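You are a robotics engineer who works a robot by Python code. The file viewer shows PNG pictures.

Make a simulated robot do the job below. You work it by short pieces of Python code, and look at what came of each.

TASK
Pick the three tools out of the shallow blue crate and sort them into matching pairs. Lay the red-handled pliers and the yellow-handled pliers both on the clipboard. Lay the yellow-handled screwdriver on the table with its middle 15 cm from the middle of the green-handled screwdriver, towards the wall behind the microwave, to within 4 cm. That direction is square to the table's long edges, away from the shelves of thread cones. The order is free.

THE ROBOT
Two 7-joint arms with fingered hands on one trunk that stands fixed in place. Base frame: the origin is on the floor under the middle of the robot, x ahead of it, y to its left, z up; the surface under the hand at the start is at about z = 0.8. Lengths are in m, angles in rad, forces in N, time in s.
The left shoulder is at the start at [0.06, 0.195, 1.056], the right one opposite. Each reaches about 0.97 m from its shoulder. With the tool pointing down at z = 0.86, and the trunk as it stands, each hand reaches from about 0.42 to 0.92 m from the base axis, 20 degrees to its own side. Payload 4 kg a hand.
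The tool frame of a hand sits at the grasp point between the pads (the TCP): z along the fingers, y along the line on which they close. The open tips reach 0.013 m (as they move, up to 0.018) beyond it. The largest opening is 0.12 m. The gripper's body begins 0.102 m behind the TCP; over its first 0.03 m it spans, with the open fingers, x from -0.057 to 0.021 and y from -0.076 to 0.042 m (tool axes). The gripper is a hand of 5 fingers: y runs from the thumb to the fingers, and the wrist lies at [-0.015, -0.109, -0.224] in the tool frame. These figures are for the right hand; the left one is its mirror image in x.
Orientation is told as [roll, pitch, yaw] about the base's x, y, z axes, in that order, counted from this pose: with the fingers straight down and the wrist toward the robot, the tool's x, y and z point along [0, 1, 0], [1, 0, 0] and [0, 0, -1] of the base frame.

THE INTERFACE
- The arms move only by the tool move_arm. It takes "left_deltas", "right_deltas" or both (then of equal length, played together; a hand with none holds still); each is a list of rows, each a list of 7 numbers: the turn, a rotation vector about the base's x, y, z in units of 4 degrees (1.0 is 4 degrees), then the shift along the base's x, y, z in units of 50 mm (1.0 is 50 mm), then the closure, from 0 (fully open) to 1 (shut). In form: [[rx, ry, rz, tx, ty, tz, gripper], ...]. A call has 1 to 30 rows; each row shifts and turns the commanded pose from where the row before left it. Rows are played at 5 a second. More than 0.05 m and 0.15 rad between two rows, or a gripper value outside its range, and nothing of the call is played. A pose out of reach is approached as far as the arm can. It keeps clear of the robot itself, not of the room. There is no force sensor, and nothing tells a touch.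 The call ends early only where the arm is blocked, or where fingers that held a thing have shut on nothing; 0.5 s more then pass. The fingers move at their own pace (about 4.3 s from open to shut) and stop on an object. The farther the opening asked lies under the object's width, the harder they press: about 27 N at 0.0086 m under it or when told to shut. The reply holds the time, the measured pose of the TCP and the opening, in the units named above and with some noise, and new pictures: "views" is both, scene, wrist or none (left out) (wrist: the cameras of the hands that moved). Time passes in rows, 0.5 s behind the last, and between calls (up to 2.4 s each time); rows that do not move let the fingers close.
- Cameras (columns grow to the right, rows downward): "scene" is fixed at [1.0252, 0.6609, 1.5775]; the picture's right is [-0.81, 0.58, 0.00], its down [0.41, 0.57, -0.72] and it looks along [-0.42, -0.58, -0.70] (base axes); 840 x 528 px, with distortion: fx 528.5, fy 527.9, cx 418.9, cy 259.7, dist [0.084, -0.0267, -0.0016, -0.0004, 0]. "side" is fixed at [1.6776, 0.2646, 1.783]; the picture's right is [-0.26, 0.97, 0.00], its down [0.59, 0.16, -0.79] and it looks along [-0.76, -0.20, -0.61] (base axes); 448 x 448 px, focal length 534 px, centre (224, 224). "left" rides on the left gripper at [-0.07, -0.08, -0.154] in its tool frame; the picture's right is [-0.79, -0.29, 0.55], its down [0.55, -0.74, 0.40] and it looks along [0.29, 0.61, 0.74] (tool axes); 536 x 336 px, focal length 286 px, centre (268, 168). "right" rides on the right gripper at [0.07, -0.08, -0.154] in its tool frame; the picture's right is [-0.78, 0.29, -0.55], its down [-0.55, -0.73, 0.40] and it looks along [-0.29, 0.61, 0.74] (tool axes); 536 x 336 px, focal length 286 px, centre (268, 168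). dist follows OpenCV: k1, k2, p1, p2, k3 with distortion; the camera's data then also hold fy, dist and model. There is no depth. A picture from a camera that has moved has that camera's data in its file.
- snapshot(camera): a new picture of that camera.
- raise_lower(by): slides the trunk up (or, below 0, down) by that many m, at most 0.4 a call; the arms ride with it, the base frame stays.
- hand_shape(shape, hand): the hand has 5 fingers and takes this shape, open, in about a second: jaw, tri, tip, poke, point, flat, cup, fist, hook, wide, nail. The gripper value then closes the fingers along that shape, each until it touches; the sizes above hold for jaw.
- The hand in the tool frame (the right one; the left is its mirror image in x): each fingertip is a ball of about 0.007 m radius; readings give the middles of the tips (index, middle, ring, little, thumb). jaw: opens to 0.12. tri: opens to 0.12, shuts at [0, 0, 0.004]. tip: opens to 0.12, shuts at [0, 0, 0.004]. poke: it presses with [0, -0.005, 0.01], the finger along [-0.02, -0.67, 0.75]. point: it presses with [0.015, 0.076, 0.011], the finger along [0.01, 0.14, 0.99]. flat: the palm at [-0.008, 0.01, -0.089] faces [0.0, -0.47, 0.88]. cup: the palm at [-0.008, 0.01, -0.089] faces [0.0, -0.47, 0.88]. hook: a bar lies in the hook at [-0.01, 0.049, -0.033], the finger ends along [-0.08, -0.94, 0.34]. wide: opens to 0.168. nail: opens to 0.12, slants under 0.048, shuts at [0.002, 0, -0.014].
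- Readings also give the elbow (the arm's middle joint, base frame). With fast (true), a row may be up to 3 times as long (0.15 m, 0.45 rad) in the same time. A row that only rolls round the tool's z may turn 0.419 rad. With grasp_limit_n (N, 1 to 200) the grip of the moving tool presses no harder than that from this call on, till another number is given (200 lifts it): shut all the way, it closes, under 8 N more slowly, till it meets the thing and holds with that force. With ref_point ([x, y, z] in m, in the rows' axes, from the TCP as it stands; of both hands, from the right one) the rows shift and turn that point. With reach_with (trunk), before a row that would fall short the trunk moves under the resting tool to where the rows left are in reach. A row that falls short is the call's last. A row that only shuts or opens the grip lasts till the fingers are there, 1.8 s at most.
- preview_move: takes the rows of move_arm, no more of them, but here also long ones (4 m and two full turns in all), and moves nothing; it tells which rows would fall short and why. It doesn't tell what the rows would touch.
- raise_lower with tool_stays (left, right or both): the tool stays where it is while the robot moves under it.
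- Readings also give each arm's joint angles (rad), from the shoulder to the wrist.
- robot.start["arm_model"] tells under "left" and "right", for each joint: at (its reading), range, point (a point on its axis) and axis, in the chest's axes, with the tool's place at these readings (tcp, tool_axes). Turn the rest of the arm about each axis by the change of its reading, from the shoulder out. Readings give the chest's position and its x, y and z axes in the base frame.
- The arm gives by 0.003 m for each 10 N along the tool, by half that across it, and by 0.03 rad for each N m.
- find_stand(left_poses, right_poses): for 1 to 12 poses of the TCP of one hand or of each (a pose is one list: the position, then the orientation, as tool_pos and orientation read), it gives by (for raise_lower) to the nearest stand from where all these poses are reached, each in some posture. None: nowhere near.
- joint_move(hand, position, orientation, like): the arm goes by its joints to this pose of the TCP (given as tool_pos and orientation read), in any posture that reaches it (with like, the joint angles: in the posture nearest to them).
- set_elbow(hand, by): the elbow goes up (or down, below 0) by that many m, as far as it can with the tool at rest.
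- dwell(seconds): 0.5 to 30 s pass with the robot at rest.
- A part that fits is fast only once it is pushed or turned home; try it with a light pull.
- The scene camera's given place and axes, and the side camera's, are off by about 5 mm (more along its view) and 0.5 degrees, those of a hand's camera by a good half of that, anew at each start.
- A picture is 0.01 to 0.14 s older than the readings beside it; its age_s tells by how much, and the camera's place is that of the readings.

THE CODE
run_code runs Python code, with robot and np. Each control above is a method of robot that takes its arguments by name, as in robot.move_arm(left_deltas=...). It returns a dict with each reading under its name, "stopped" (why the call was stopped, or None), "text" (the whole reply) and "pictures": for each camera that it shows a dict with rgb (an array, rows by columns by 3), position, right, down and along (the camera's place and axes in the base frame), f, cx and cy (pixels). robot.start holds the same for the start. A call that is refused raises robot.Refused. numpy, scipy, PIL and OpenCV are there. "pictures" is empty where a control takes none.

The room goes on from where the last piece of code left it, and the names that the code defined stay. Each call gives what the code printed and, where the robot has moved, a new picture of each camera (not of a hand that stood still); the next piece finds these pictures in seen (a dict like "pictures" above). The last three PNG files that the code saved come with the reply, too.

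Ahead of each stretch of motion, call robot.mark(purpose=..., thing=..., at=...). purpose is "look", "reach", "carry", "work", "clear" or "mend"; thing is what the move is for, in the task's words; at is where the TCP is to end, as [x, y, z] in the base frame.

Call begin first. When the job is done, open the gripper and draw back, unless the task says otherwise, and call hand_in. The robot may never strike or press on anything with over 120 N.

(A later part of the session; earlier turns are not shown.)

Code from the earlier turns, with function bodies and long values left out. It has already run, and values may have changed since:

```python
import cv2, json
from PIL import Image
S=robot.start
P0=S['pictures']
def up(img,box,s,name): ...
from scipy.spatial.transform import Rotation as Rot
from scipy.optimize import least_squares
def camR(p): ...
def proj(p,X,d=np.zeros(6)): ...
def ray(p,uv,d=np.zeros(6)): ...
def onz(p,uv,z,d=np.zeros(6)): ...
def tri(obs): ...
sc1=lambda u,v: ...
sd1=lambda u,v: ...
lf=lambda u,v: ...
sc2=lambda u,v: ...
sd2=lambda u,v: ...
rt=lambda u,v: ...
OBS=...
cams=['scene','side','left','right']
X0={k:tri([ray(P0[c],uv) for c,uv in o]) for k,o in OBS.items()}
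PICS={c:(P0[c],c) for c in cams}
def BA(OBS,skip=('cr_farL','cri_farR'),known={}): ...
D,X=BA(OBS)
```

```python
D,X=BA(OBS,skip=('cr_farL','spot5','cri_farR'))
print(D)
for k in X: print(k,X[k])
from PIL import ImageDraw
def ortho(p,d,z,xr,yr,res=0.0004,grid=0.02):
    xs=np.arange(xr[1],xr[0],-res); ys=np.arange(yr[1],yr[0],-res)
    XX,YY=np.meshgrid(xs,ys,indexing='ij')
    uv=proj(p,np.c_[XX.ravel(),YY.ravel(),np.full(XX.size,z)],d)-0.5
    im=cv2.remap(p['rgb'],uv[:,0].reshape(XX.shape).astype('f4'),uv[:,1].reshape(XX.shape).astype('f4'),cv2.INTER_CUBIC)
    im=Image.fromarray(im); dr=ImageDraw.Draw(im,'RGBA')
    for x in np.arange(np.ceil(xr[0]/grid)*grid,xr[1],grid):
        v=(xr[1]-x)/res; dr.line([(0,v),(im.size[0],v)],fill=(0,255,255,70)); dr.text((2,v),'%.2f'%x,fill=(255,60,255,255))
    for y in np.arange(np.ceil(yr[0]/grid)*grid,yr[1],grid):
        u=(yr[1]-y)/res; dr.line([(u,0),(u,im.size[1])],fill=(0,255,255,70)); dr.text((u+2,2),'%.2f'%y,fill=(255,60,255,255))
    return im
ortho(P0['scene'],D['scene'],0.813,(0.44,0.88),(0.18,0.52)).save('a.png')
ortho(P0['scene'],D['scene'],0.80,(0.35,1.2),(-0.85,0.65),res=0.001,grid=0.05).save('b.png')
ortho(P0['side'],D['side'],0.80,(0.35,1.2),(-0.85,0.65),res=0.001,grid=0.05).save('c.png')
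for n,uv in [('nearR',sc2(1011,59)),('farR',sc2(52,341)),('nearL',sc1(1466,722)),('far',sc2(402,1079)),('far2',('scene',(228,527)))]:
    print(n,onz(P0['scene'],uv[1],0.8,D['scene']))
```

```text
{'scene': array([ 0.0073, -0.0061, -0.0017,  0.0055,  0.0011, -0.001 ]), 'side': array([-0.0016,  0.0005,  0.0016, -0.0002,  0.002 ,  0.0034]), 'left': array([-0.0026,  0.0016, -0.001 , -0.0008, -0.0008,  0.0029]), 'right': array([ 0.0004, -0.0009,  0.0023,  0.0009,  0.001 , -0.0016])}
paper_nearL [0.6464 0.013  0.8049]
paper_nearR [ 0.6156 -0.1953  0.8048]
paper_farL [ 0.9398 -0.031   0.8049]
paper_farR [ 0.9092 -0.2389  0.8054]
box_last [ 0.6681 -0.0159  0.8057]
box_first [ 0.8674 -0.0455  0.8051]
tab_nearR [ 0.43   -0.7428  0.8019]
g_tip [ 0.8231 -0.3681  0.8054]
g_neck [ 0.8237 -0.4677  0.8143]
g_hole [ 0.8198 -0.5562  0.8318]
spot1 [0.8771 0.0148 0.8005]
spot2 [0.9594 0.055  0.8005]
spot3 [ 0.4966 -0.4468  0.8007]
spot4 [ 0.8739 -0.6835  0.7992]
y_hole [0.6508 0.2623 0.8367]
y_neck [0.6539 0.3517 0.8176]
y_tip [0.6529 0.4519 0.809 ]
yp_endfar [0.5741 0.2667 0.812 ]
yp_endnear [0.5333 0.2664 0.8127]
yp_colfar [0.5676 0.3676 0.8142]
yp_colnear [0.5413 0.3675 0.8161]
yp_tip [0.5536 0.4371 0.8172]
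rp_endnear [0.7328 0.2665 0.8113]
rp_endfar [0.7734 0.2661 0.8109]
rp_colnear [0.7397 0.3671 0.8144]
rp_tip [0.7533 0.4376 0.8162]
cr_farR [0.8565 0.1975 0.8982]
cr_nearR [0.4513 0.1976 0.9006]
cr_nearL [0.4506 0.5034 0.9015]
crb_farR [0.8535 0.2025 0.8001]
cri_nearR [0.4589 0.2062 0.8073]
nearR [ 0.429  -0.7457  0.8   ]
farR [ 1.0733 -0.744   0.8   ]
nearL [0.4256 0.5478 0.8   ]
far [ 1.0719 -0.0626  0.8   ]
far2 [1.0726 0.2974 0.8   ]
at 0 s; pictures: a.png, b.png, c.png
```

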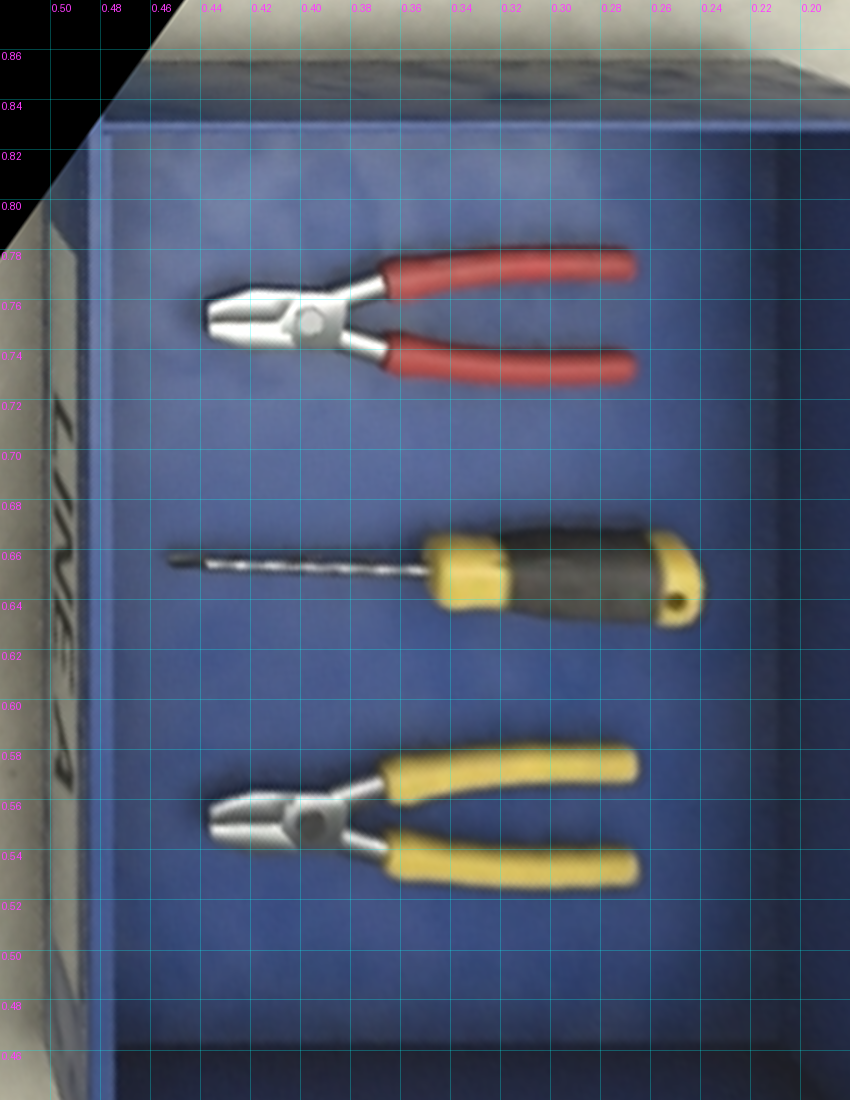

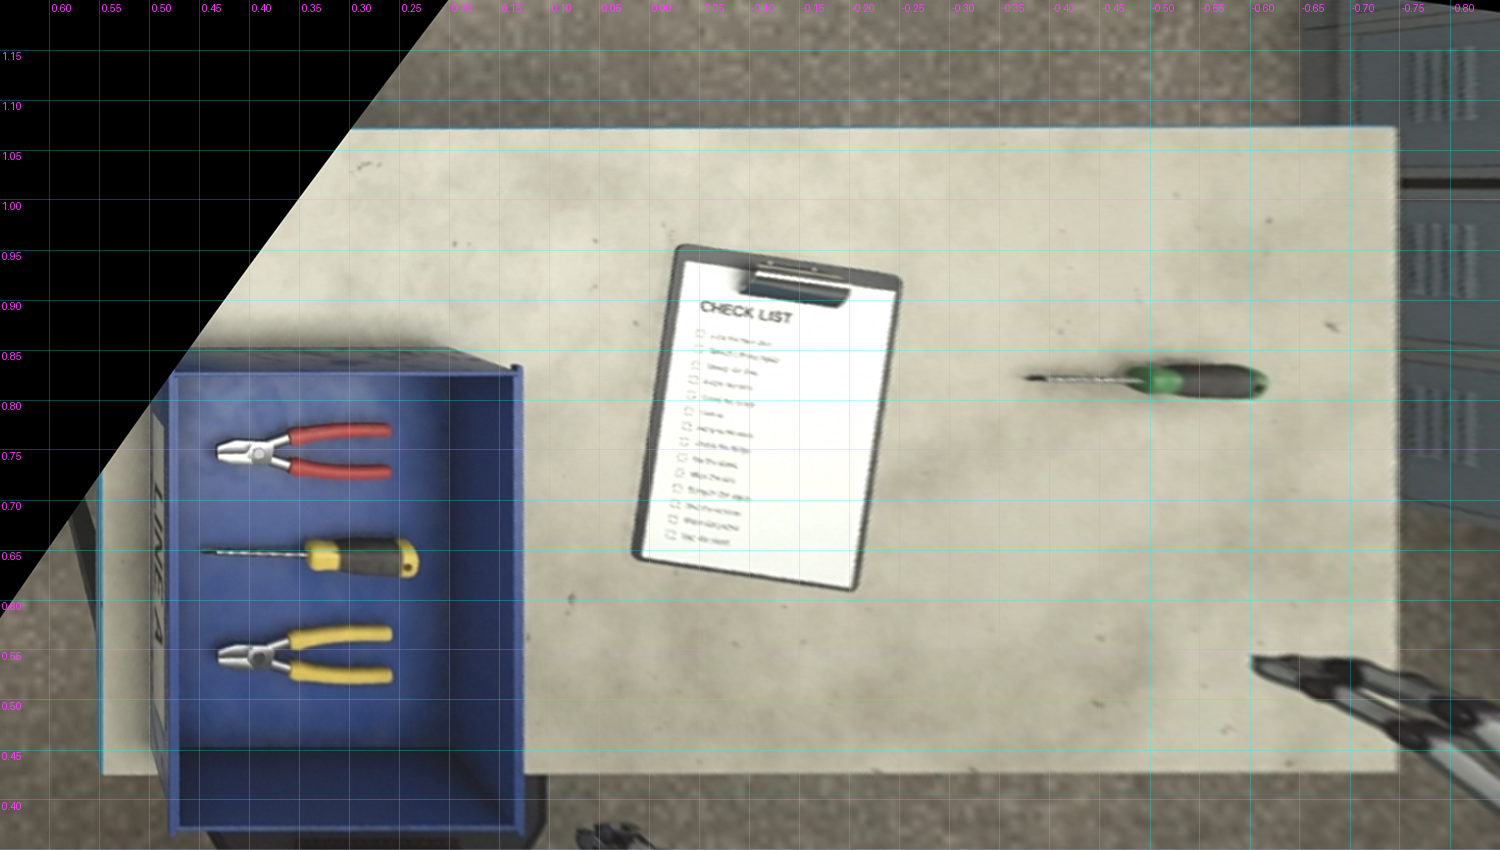

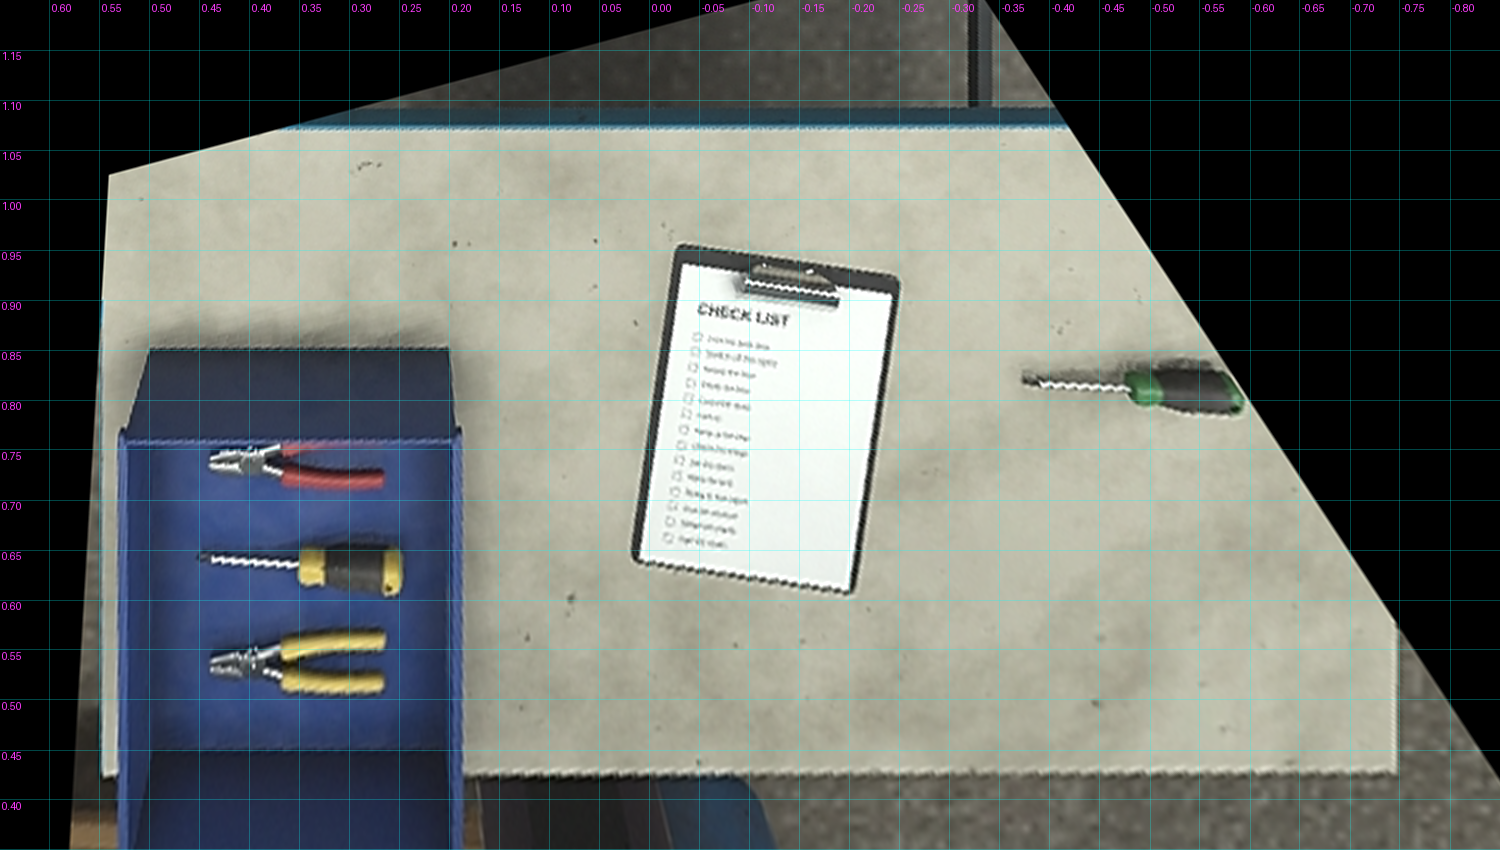

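```python
for uv in [(690,135),(838,198),(735,90)]:
    print(onz(P0['scene'],uv,0.8,D['scene']))
def row(dp,dr=(0,0,0),g=0): return list(np.array(dr)/np.radians(4))+list(np.array(dp)/0.05)+[g]
def prev(hand,pts,start=None,other=None):
    p=np.array(start if start is not None else S[hand+'_tool_pos']); y=0; rows=[]
    for q in pts:
        rows.append(row(np.array(q[:3])-p,(0,0,q[3]-y),0.3)); p=np.array(q[:3]); y=q[3]
    return rows
R=prev('right',[(0.653,0.0,1.05,0),(0.653,0.305,0.96,0),(0.653,0.305,0.826,0),(0.653,0.305,0.96,0),(0.673,-0.515,0.93,0),(0.673,-0.515,0.822,0)])
L=prev('left',[(0.52,0.58,1.056,0)]*6)
print(robot.preview_move(right_deltas=R,left_deltas=L)['text'])
print(robot.find_stand(right_poses=[[0.653,0.305,0.826,0,0,0],[0.653,0.305,0.96,0,0,0],[0.673,-0.515,0.822,0,0,0]],left_poses=[[0.753,0.345,0.823,0,0,0],[0.553,0.345,0.823,0,0,0],[0.79,-0.12,0.824,0,0,-0.148],[0.79,-0.12,0.92,0,0,-0.148],[0.69,-0.105,0.824,0,0,-0.148]])['text'])
print(robot.find_stand(left_poses=[[0.673,-0.515,0.822,0,0,-0.6]])['text'])
```

```text
[-0.3082  0.0675  0.8   ]
[-0.3329  0.4246  0.8   ]
[-0.6242 -0.0042  0.8   ]
every row is in reach
left fingertips at the last pose, as now bent (base frame): [[0.585, 0.573, 1.052], [0.585, 0.59, 1.052], [0.586, 0.607, 1.057], [0.587, 0.622, 1.075], [0.451, 0.579, 1.055]]
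right fingertips at the last pose, as now bent (base frame): [[0.739, -0.51, 0.818], [0.739, -0.527, 0.818], [0.74, -0.544, 0.823], [0.741, -0.559, 0.841], [0.605, -0.516, 0.821]]
by: None
by: None
at 0 s; pictures: scene, side
```

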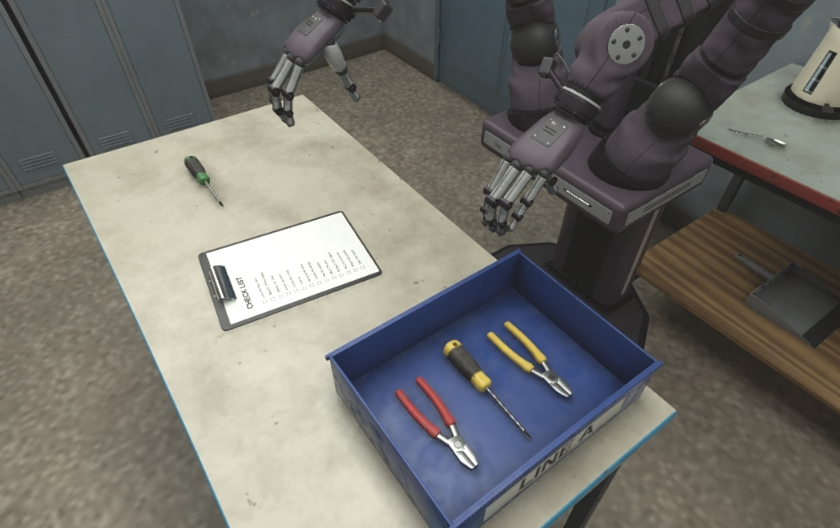

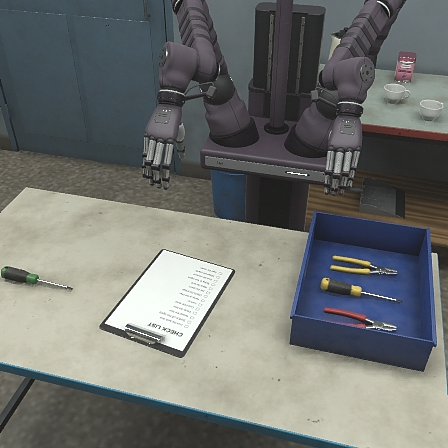

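```python
for p in [[0.753,0.345,0.823,0,0,0],[0.753,0.345,0.96,0,0,0],[0.553,0.345,0.823,0,0,0],[0.79,-0.12,0.824,0,0,-0.148],[0.79,-0.12,0.92,0,0,-0.148],[0.69,-0.105,0.824,0,0,-0.148]]:
    print(p,robot.find_stand(left_poses=[p])['text'])
for p in [[0.653,0.305,0.826,0,0,0],[0.653,0.305,0.96,0,0,0],[0.673,-0.515,0.822,0,0,0]]:
    print(p,robot.find_stand(right_poses=[p])['text'])
L=prev('left',[(0.52,0.58,1.056,0),(0.753,0.345,0.96,0),(0.753,0.345,0.823,0),(0.753,0.345,0.96,0),(0.80,-0.12,0.94,-0.148),(0.80,-0.12,0.824,-0.148),(0.80,-0.12,0.94,-0.148),(0.553,0.345,0.96,0),(0.553,0.345,0.823,0),(0.553,0.345,0.96,0),(0.69,-0.105,0.94,-0.148),(0.69,-0.105,0.824,-0.148)])
R=prev('right',[(0.62,-0.5,1.05,0)]*len(L))
print(robot.preview_move(right_deltas=R,left_deltas=L)['text'])
```

```text
[0.753, 0.345, 0.823, 0, 0, 0] by: 0.0
[0.753, 0.345, 0.96, 0, 0, 0] by: 0.1
[0.553, 0.345, 0.823, 0, 0, 0] by: 0.0
[0.79, -0.12, 0.824, 0, 0, -0.148] by: 0.0
[0.79, -0.12, 0.92, 0, 0, -0.148] by: 0.1
[0.69, -0.105, 0.824, 0, 0, -0.148] by: 0.0
[0.653, 0.305, 0.826, 0, 0, 0] by: None
[0.653, 0.305, 0.96, 0, 0, 0] by: None
[0.673, -0.515, 0.822, 0, 0, 0] by: 0.0
every row is in reach
left fingertips at the last pose, as now bent (base frame): [[0.753, -0.121, 0.82], [0.756, -0.105, 0.82], [0.759, -0.088, 0.825], [0.763, -0.073, 0.843], [0.622, -0.096, 0.823]]
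right fingertips at the last pose, as now bent (base frame): [[0.686, -0.495, 1.046], [0.686, -0.512, 1.046], [0.687, -0.529, 1.051], [0.688, -0.544, 1.069], [0.552, -0.501, 1.049]]
at 0 s; pictures: scene, side
```

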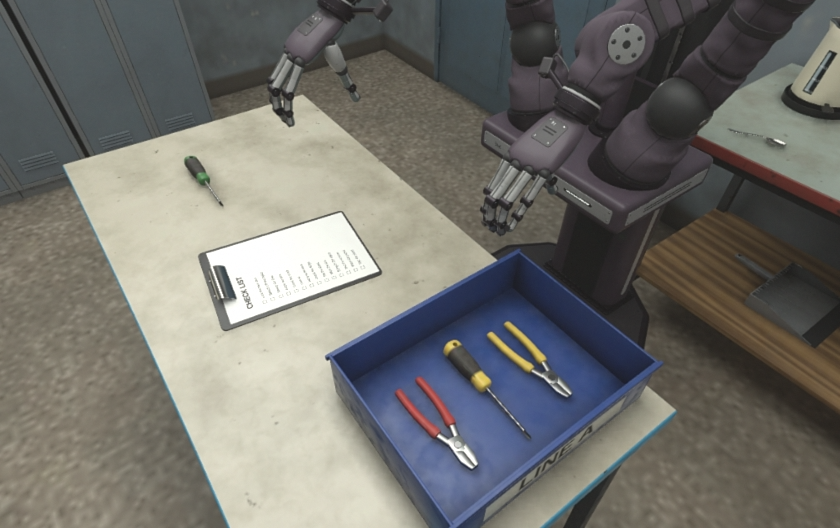

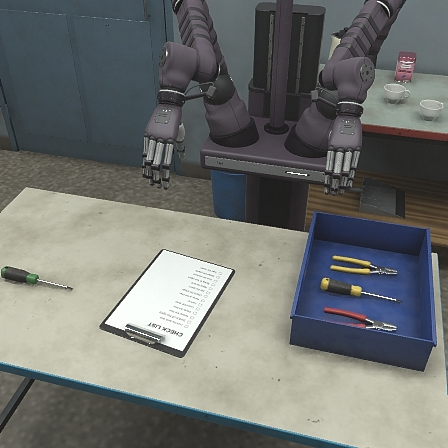

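```python
from scipy.interpolate import BSpline
state=dict(S)
CMD={h:np.r_[S[h+'_tool_pos'],0.0,0.0] for h in('left','right')}   # x y z yaw closure
gc=lambda gap:1-gap/0.12
def curve(p0,pts,rad=0.06):
    P=[np.array(p0,float)]+[np.array(p,float) for p in pts]; out=[P[0]]
    for i in range(1,len(P)-1):
        a,b,c=P[i-1],P[i],P[i+1]; la,lc=np.linalg.norm(b-a),np.linalg.norm(c-b)
        r=rad[i-1] if np.ndim(rad) else rad
        s=b+(a-b)/la*min(r,la*(0.95 if i==1 else 0.5)); e=b+(c-b)/lc*min(r,lc*(0.95 if i==len(P)-2 else 0.5))
        for t in np.linspace(0,1,25): out.append((1-t)**2*s+2*t*(1-t)*b+t*t*e)
    out.append(P[-1]); out=np.array(out)
    return out,np.r_[0,np.cumsum(np.linalg.norm(np.diff(out,axis=0),axis=1))]
def prof(n,a=3,b=3):
    v=np.minimum(1,np.minimum((np.arange(n)+0.7)/a,(np.arange(n)[::-1]+0.5)/b)); return np.cumsum(v)/v.sum()
def plan(hand,pts,yaw=None,g=None,n=None,v=0.042,rad=0.06,a=3,b=3,yspan=(0.25,0.8),gspan=(0,0.8),pre=0,post=0):
    c=CMD[hand]; Q,s=curve(c[:3],pts,rad)
    if n is None:
        n=2
        while np.diff(np.r_[0,prof(n,a,b)]).max()*s[-1]>v: n+=1
    f=np.r_[np.zeros(pre),prof(n,a,b),np.ones(post)]
    W=np.array([np.interp(f*s[-1],s,Q[:,i]) for i in range(3)]).T
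    sm=lambda sp:(lambda t:t*t*(3-2*t))(np.clip((f-sp[0])/(sp[1]-sp[0]),0,1))
    Y=c[3]+((yaw if yaw is not None else c[3])-c[3])*sm(yspan)
    G=c[4]+((g if g is not None else c[4])-c[4])*np.clip((f-gspan[0])/(gspan[1]-gspan[0]),0,1)
    return np.c_[W,Y,G]
def torows(hand,W):
    d=np.diff(np.vstack([CMD[hand],W]),axis=0)
    return [[float(x) for x in row(d[i,:3],(0,0,d[i,3]),W[i,4])] for i in range(len(W))]
def show(r,hands):
    print('t',r['time'],'stopped',r['stopped'])
    for h in hands:
        print(h,r[h+'_tool_pos'],r[h+'_orientation'],'gap',r[h+'_finger_gap'],'cmd',CMD[h]); print('  tips',r[h+'_fingertips']); print('  q',r[h+'_joint angles'],'elbow',r[h+'_elbow'])
def go(preview=False,kw={},**W):
    n=max(len(w) for w in W.values())
    W={h:np.vstack([w]+[w[-1:]]*(n-len(w))) for h,w in W.items()}
    args={h+'_deltas':torows(h,w) for h,w in W.items()}
    if preview:
        t=robot.preview_move(**args)['text']; print(n,'rows:',t.split('\n')[0]); return t.startswith('every row')
    r=robot.move_arm(**args,**kw)
    for h,w in W.items():
        CMD[h]=w[-1].copy()
        if r['stopped']: CMD[h][:3]=r[h+'_tool_pos']; CMD[h][3]=r[h+'_orientation'][2]
    state.update(r); show(r,W.keys())
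    if r['stopped']: print(r['text'])
    return r
WR=plan('right',[(0.653,0.302,1.0),(0.653,0.302,0.89)],g=gc(0.07),rad=0.09)
WL=plan('left',[(0.60,0.585,1.05)],g=gc(0.08))
if go(preview=True,right=WR,left=WL):
    robot.mark(purpose='reach',thing='yellow-handled screwdriver',at=[0.653,0.302,0.826])
    r=go(right=WR,left=WL)
```

```text
16 rows: every row is in reach
t 4.4 stopped None
right [0.6533, 0.3042, 0.8912] [-0.001, 0.001, 0.001] gap 0.0706 cmd [0.653  0.302  0.89   0.     0.4167]
  tips [[0.006, 0.0415, 0.005], [-0.0113, 0.0416, 0.0049], [-0.0262, 0.0431, -0.0001], [-0.0417, 0.0448, -0.0149], [0.0005, -0.0432, 0.0038]]
  q [-0.894, 1.312, -0.127, 0.976, -0.824, 0.824, 1.323] elbow [0.2838, 0.0394, 1.1979]
left [0.5977, 0.5809, 1.0504] [-0.002, 0.002, 0.001] gap 0.0802 cmd [0.6    0.585  1.05   0.     0.3333]
  tips [[-0.0056, 0.0468, 0.0052], [0.011, 0.0472, 0.0051], [0.027, 0.0483, 0.0004], [0.0414, 0.0496, -0.0152], [-0.0004, -0.0481, 0.0041]]
  q [0.471, 0.372, -0.023, 1.21, 0.066, 0.84, -0.634] elbow [0.2033, 0.3708, 1.3264]
at 4 s; pictures: scene, right, left, side
```

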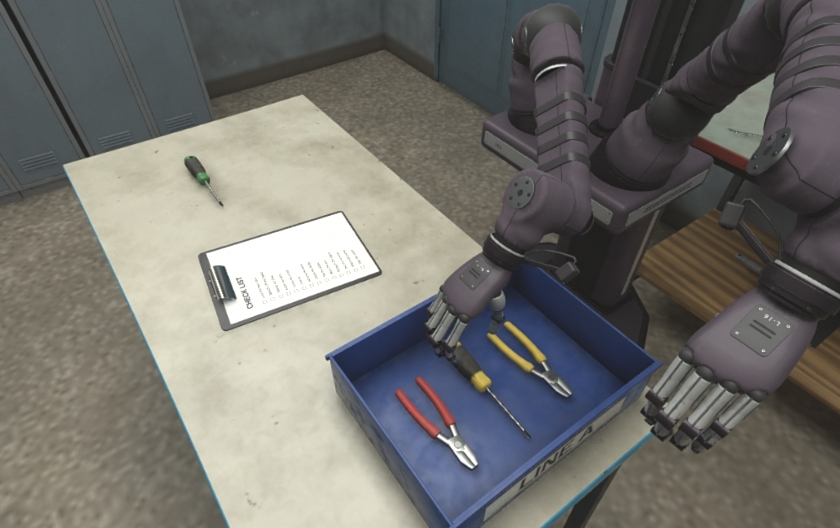

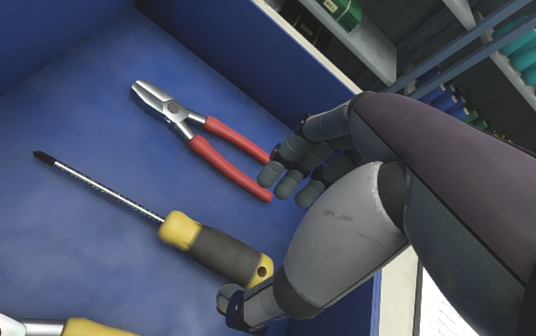

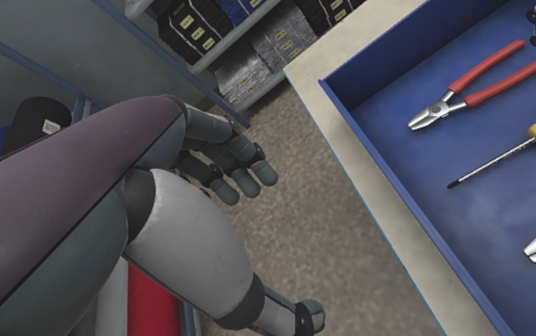

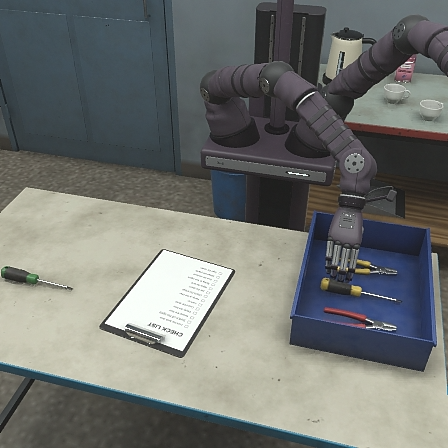

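```python
P1=dict(seen)
def overlay(p,d,pts,name,box=None,s=3):
    h,w=p['rgb'].shape[:2]; x0,y0,x1,y1=box or (0,0,w,h)
    im=Image.fromarray(p['rgb'][y0:y1,x0:x1]).resize(((x1-x0)*s,(y1-y0)*s),Image.BICUBIC); dr=ImageDraw.Draw(im)
    for k,x in pts.items():
        if (np.array(x)-p['position'])@p['along']<0.02: continue
        u,v=(proj(p,np.array(x),d)[0]-[x0,y0])*s
        dr.ellipse([u-3,v-3,u+3,v+3],outline=(0,255,0)); dr.text((u+5,v),k,fill=(0,255,0))
    im.save(name)
overlay(P1['right'],D['right'],X,'a.png',(0,0,340,336),4)
overlay(P1['left'],D['left'],X,'b.png',(270,0,536,280),4)
print({k:v for k,v in P1['right'].items() if k!='rgb'})
```

```text
{'position': array([0.5727, 0.3745, 1.0465]), 'right': array([ 0.2933, -0.7833,  0.5481]), 'down': array([-0.7348, -0.5514, -0.3949]), 'along': array([ 0.6116, -0.287 , -0.7373]), 'f': 286.0, 'cx': 268.0, 'cy': 168.0, 'age_s': 0.106}
at 4 s; pictures: a.png, b.png
```

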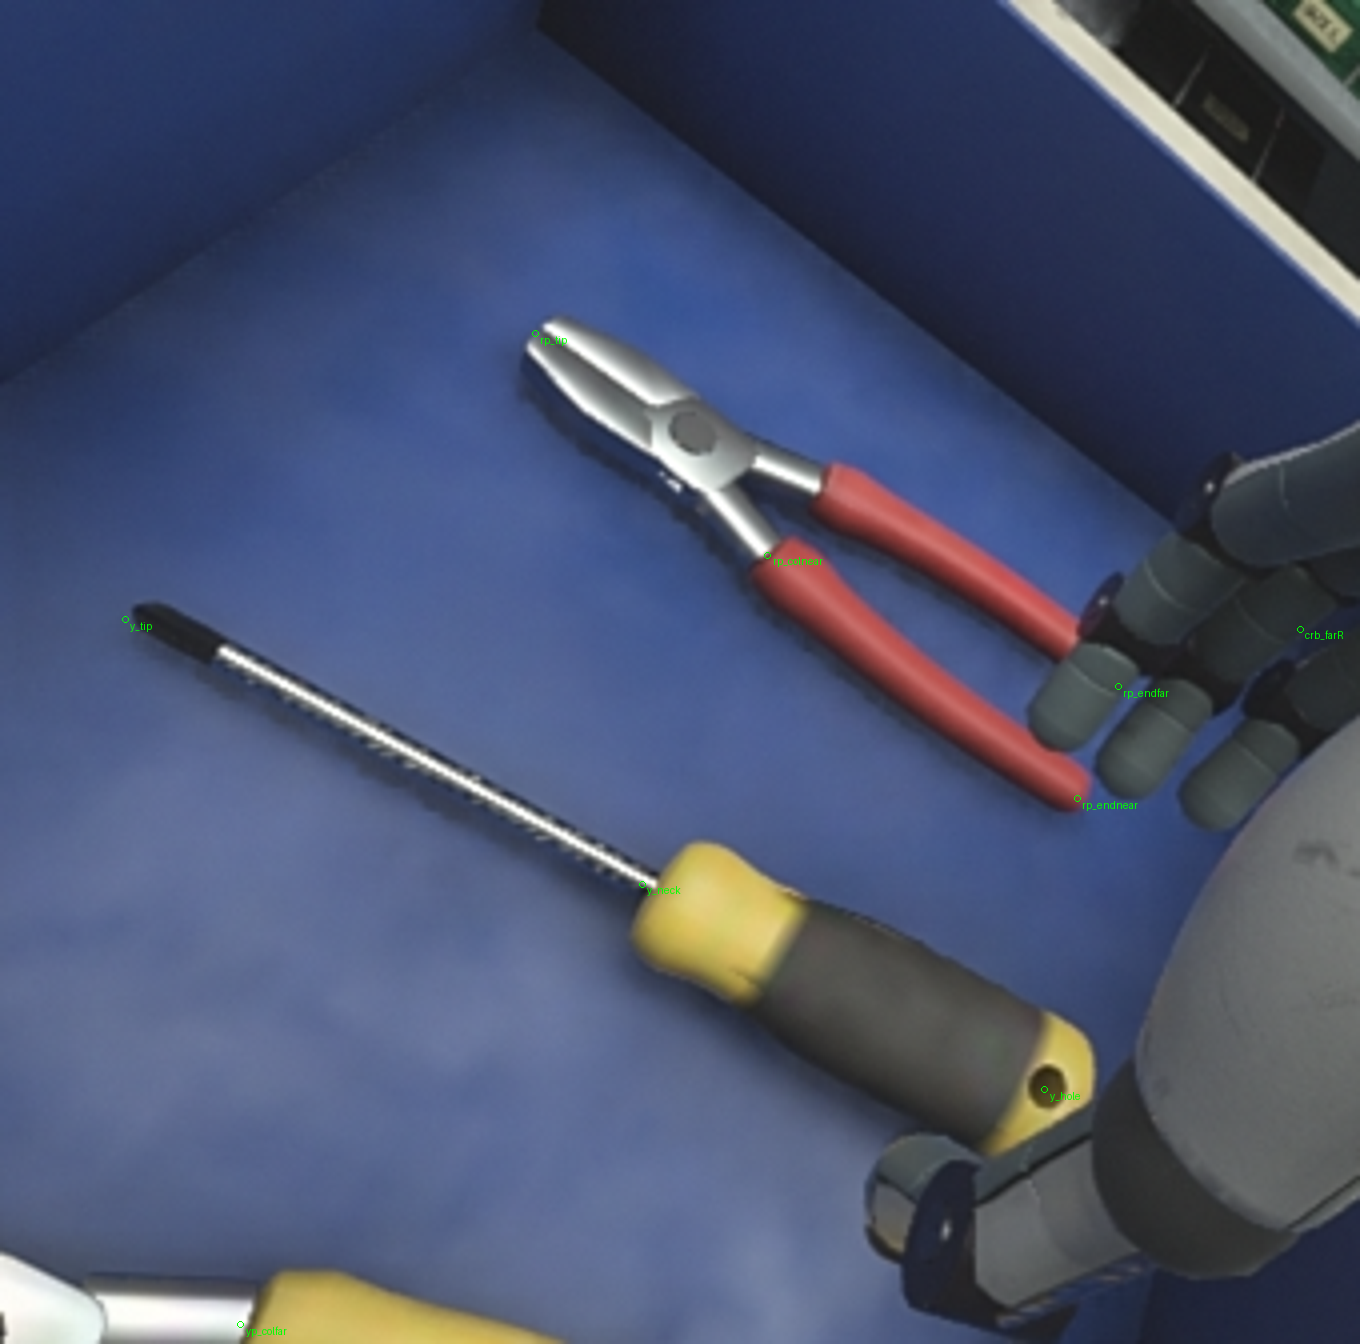

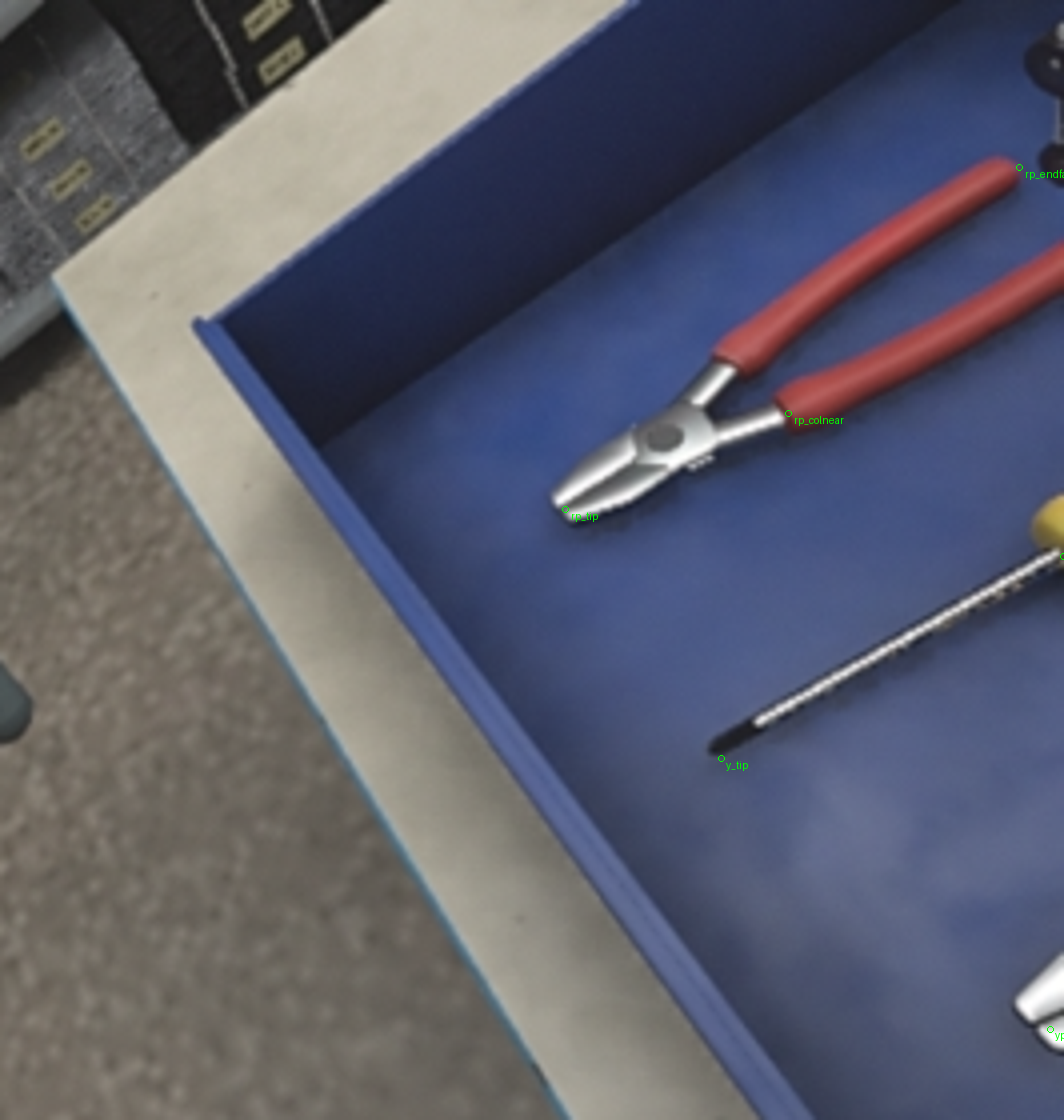

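```python
W=plan('right',[(0.653,0.301,0.823)],g=gc(0.06),n=5,a=1.5,b=3)
W=np.vstack([W,np.r_[W[-1,:4],1.0]])
r=go(right=W)
```

```text
t 9.2 stopped None
right [0.653, 0.3036, 0.8247] [0.001, 0.002, 0.005] gap 0.008 cmd [0.653 0.301 0.823 0.    1.   ]
  tips [[0.0033, -0.0101, -0.0006], [-0.0127, 0.0029, 0.0067], [-0.0273, 0.0296, -0.0003], [-0.0431, 0.0347, -0.0153], [-0.0004, -0.021, 0.0029]]
  q [-0.881, 1.393, -0.157, 1.012, -0.874, 0.719, 1.421] elbow [0.2895, 0.0526, 1.1704]
at 9 s; pictures: scene, right, side
```

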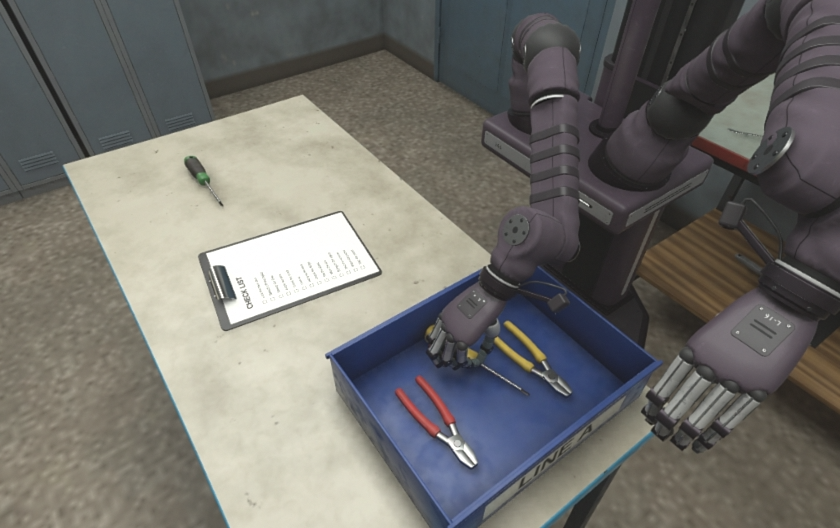

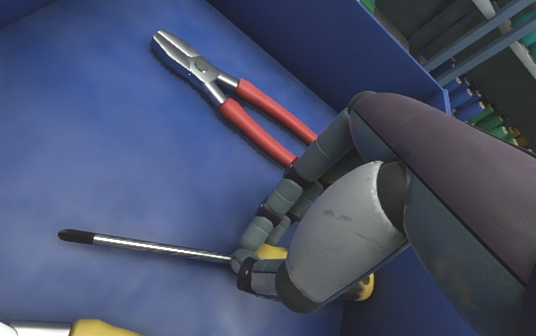

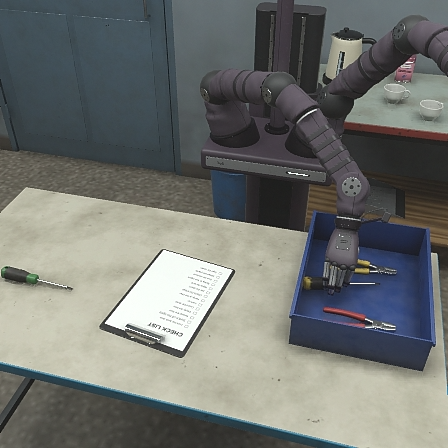

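```python
P2=dict(seen)
up(P2['scene']['rgb'],(400,290,590,420),7,'a.png')
up(P2['side']['rgb'],(285,235,405,320),11,'b.png')
up(P2['right']['rgb'],(40,130,400,336),4,'c.png')
```

```text
at 9 s; pictures: a.png, b.png, c.png
```

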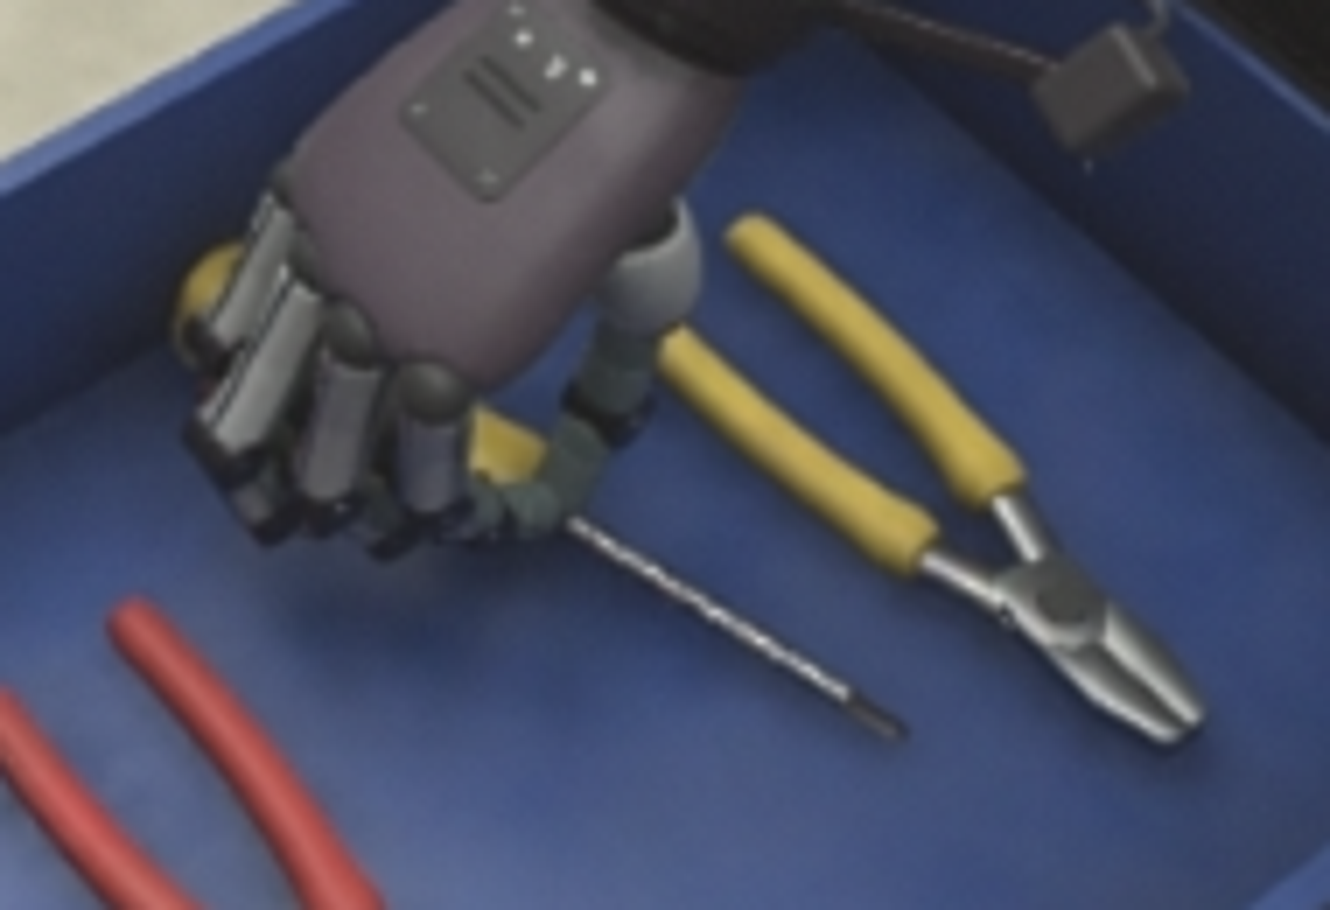

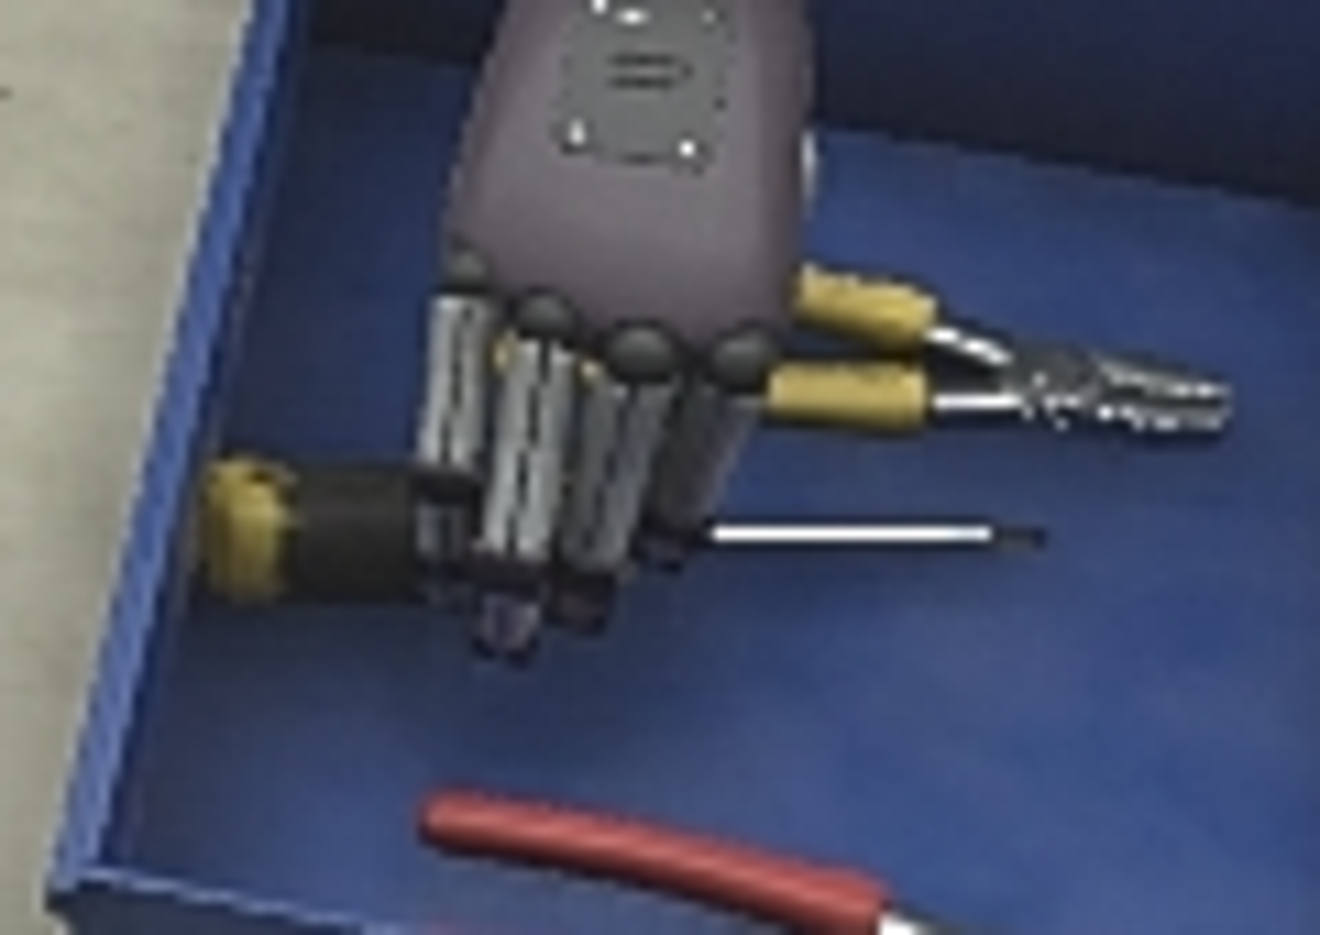

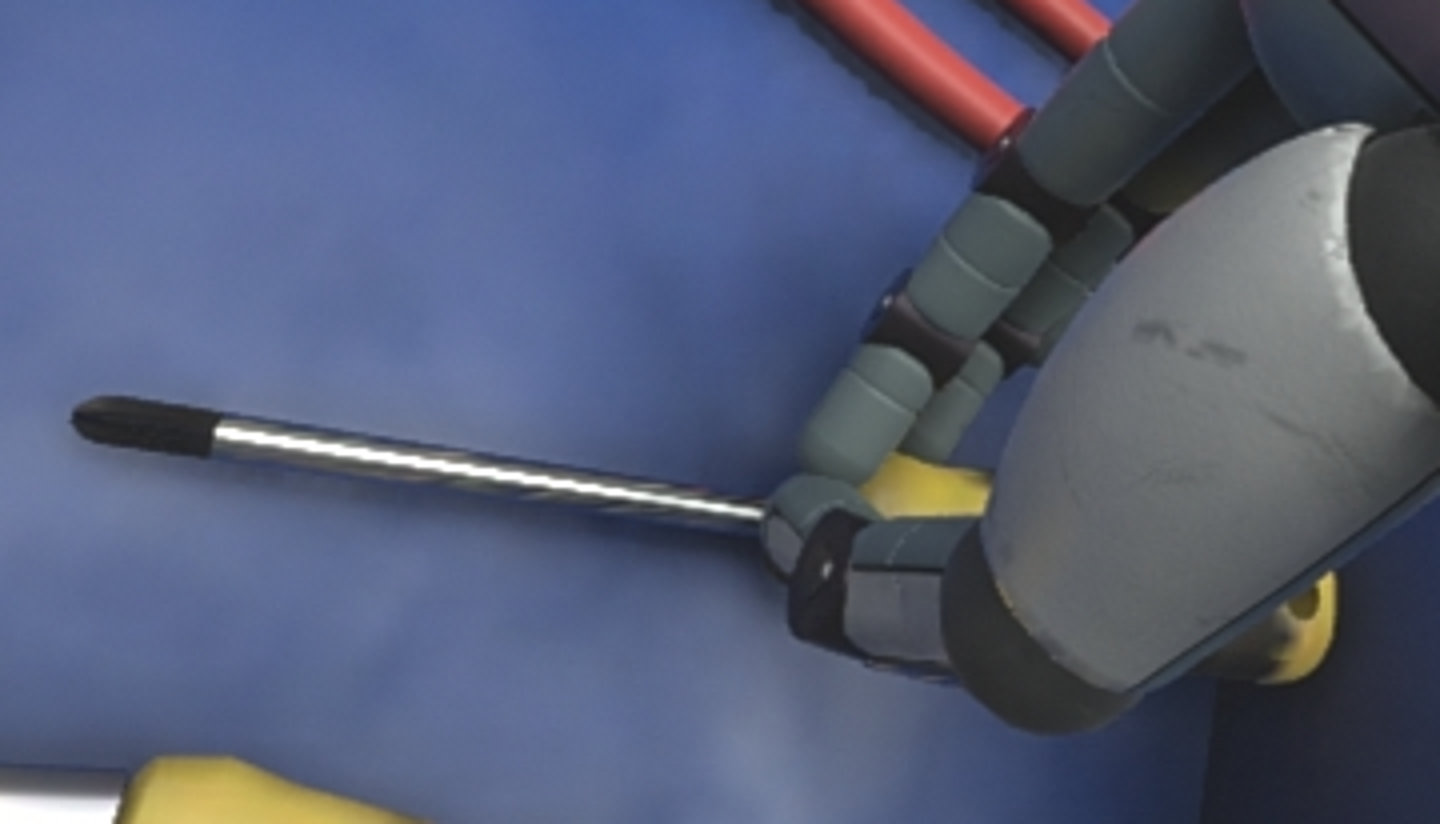

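```python
def T(*obs):
    Xp=tri([ray(p,uv,d) for p,d,uv in obs]); return Xp,[np.round(proj(p,Xp,d)[0]-uv,1) for p,d,uv in obs]
a=lambda u,v:(P2['scene'],D['scene'],(400+u/7,290+v/7)); b=lambda u,v:(P2['side'],D['side'],(285+u/11,235+v/11)); c=lambda u,v:(P2['right'],D['right'],(40+u/4,130+v/4))
print('tip',T(a(908,737),b(1045,536),c(72,418)))
print('black',T(a(848,697),b(990,535),c(215,433)))
print('hole',T(b(262,470),c(1303,602)))
ortho(P1['right'],D['right'],0.821,(0.61,0.70),(0.23,0.38),res=0.000125,grid=0.01).save('a.png')
ortho(P0['left'],D['left'],0.821,(0.61,0.70),(0.23,0.38),res=0.000125,grid=0.01).save('b.png')
A=P0['scene']['rgb'].astype(int);B=P2['scene']['rgb'].astype(int)
up(np.clip(128+(B-A),0,255).astype('u1'),(310,230,680,528),3,'c.png')
```

```text
tip (array([0.6022, 0.3964, 0.8095]), [array([-0.6, -0.5]), array([0.1, 0.2]), array([-2.2,  0.2])])
black (array([0.6077, 0.3824, 0.8122]), [array([-0.3, -0.2]), array([-0.3, -0. ]), array([-2.5, -0.8])])
hole (array([0.6582, 0.2156, 0.8381]), [array([-0., -0.]), array([-0.1, -0.1])])
at 9 s; pictures: a.png, b.png, c.png
```

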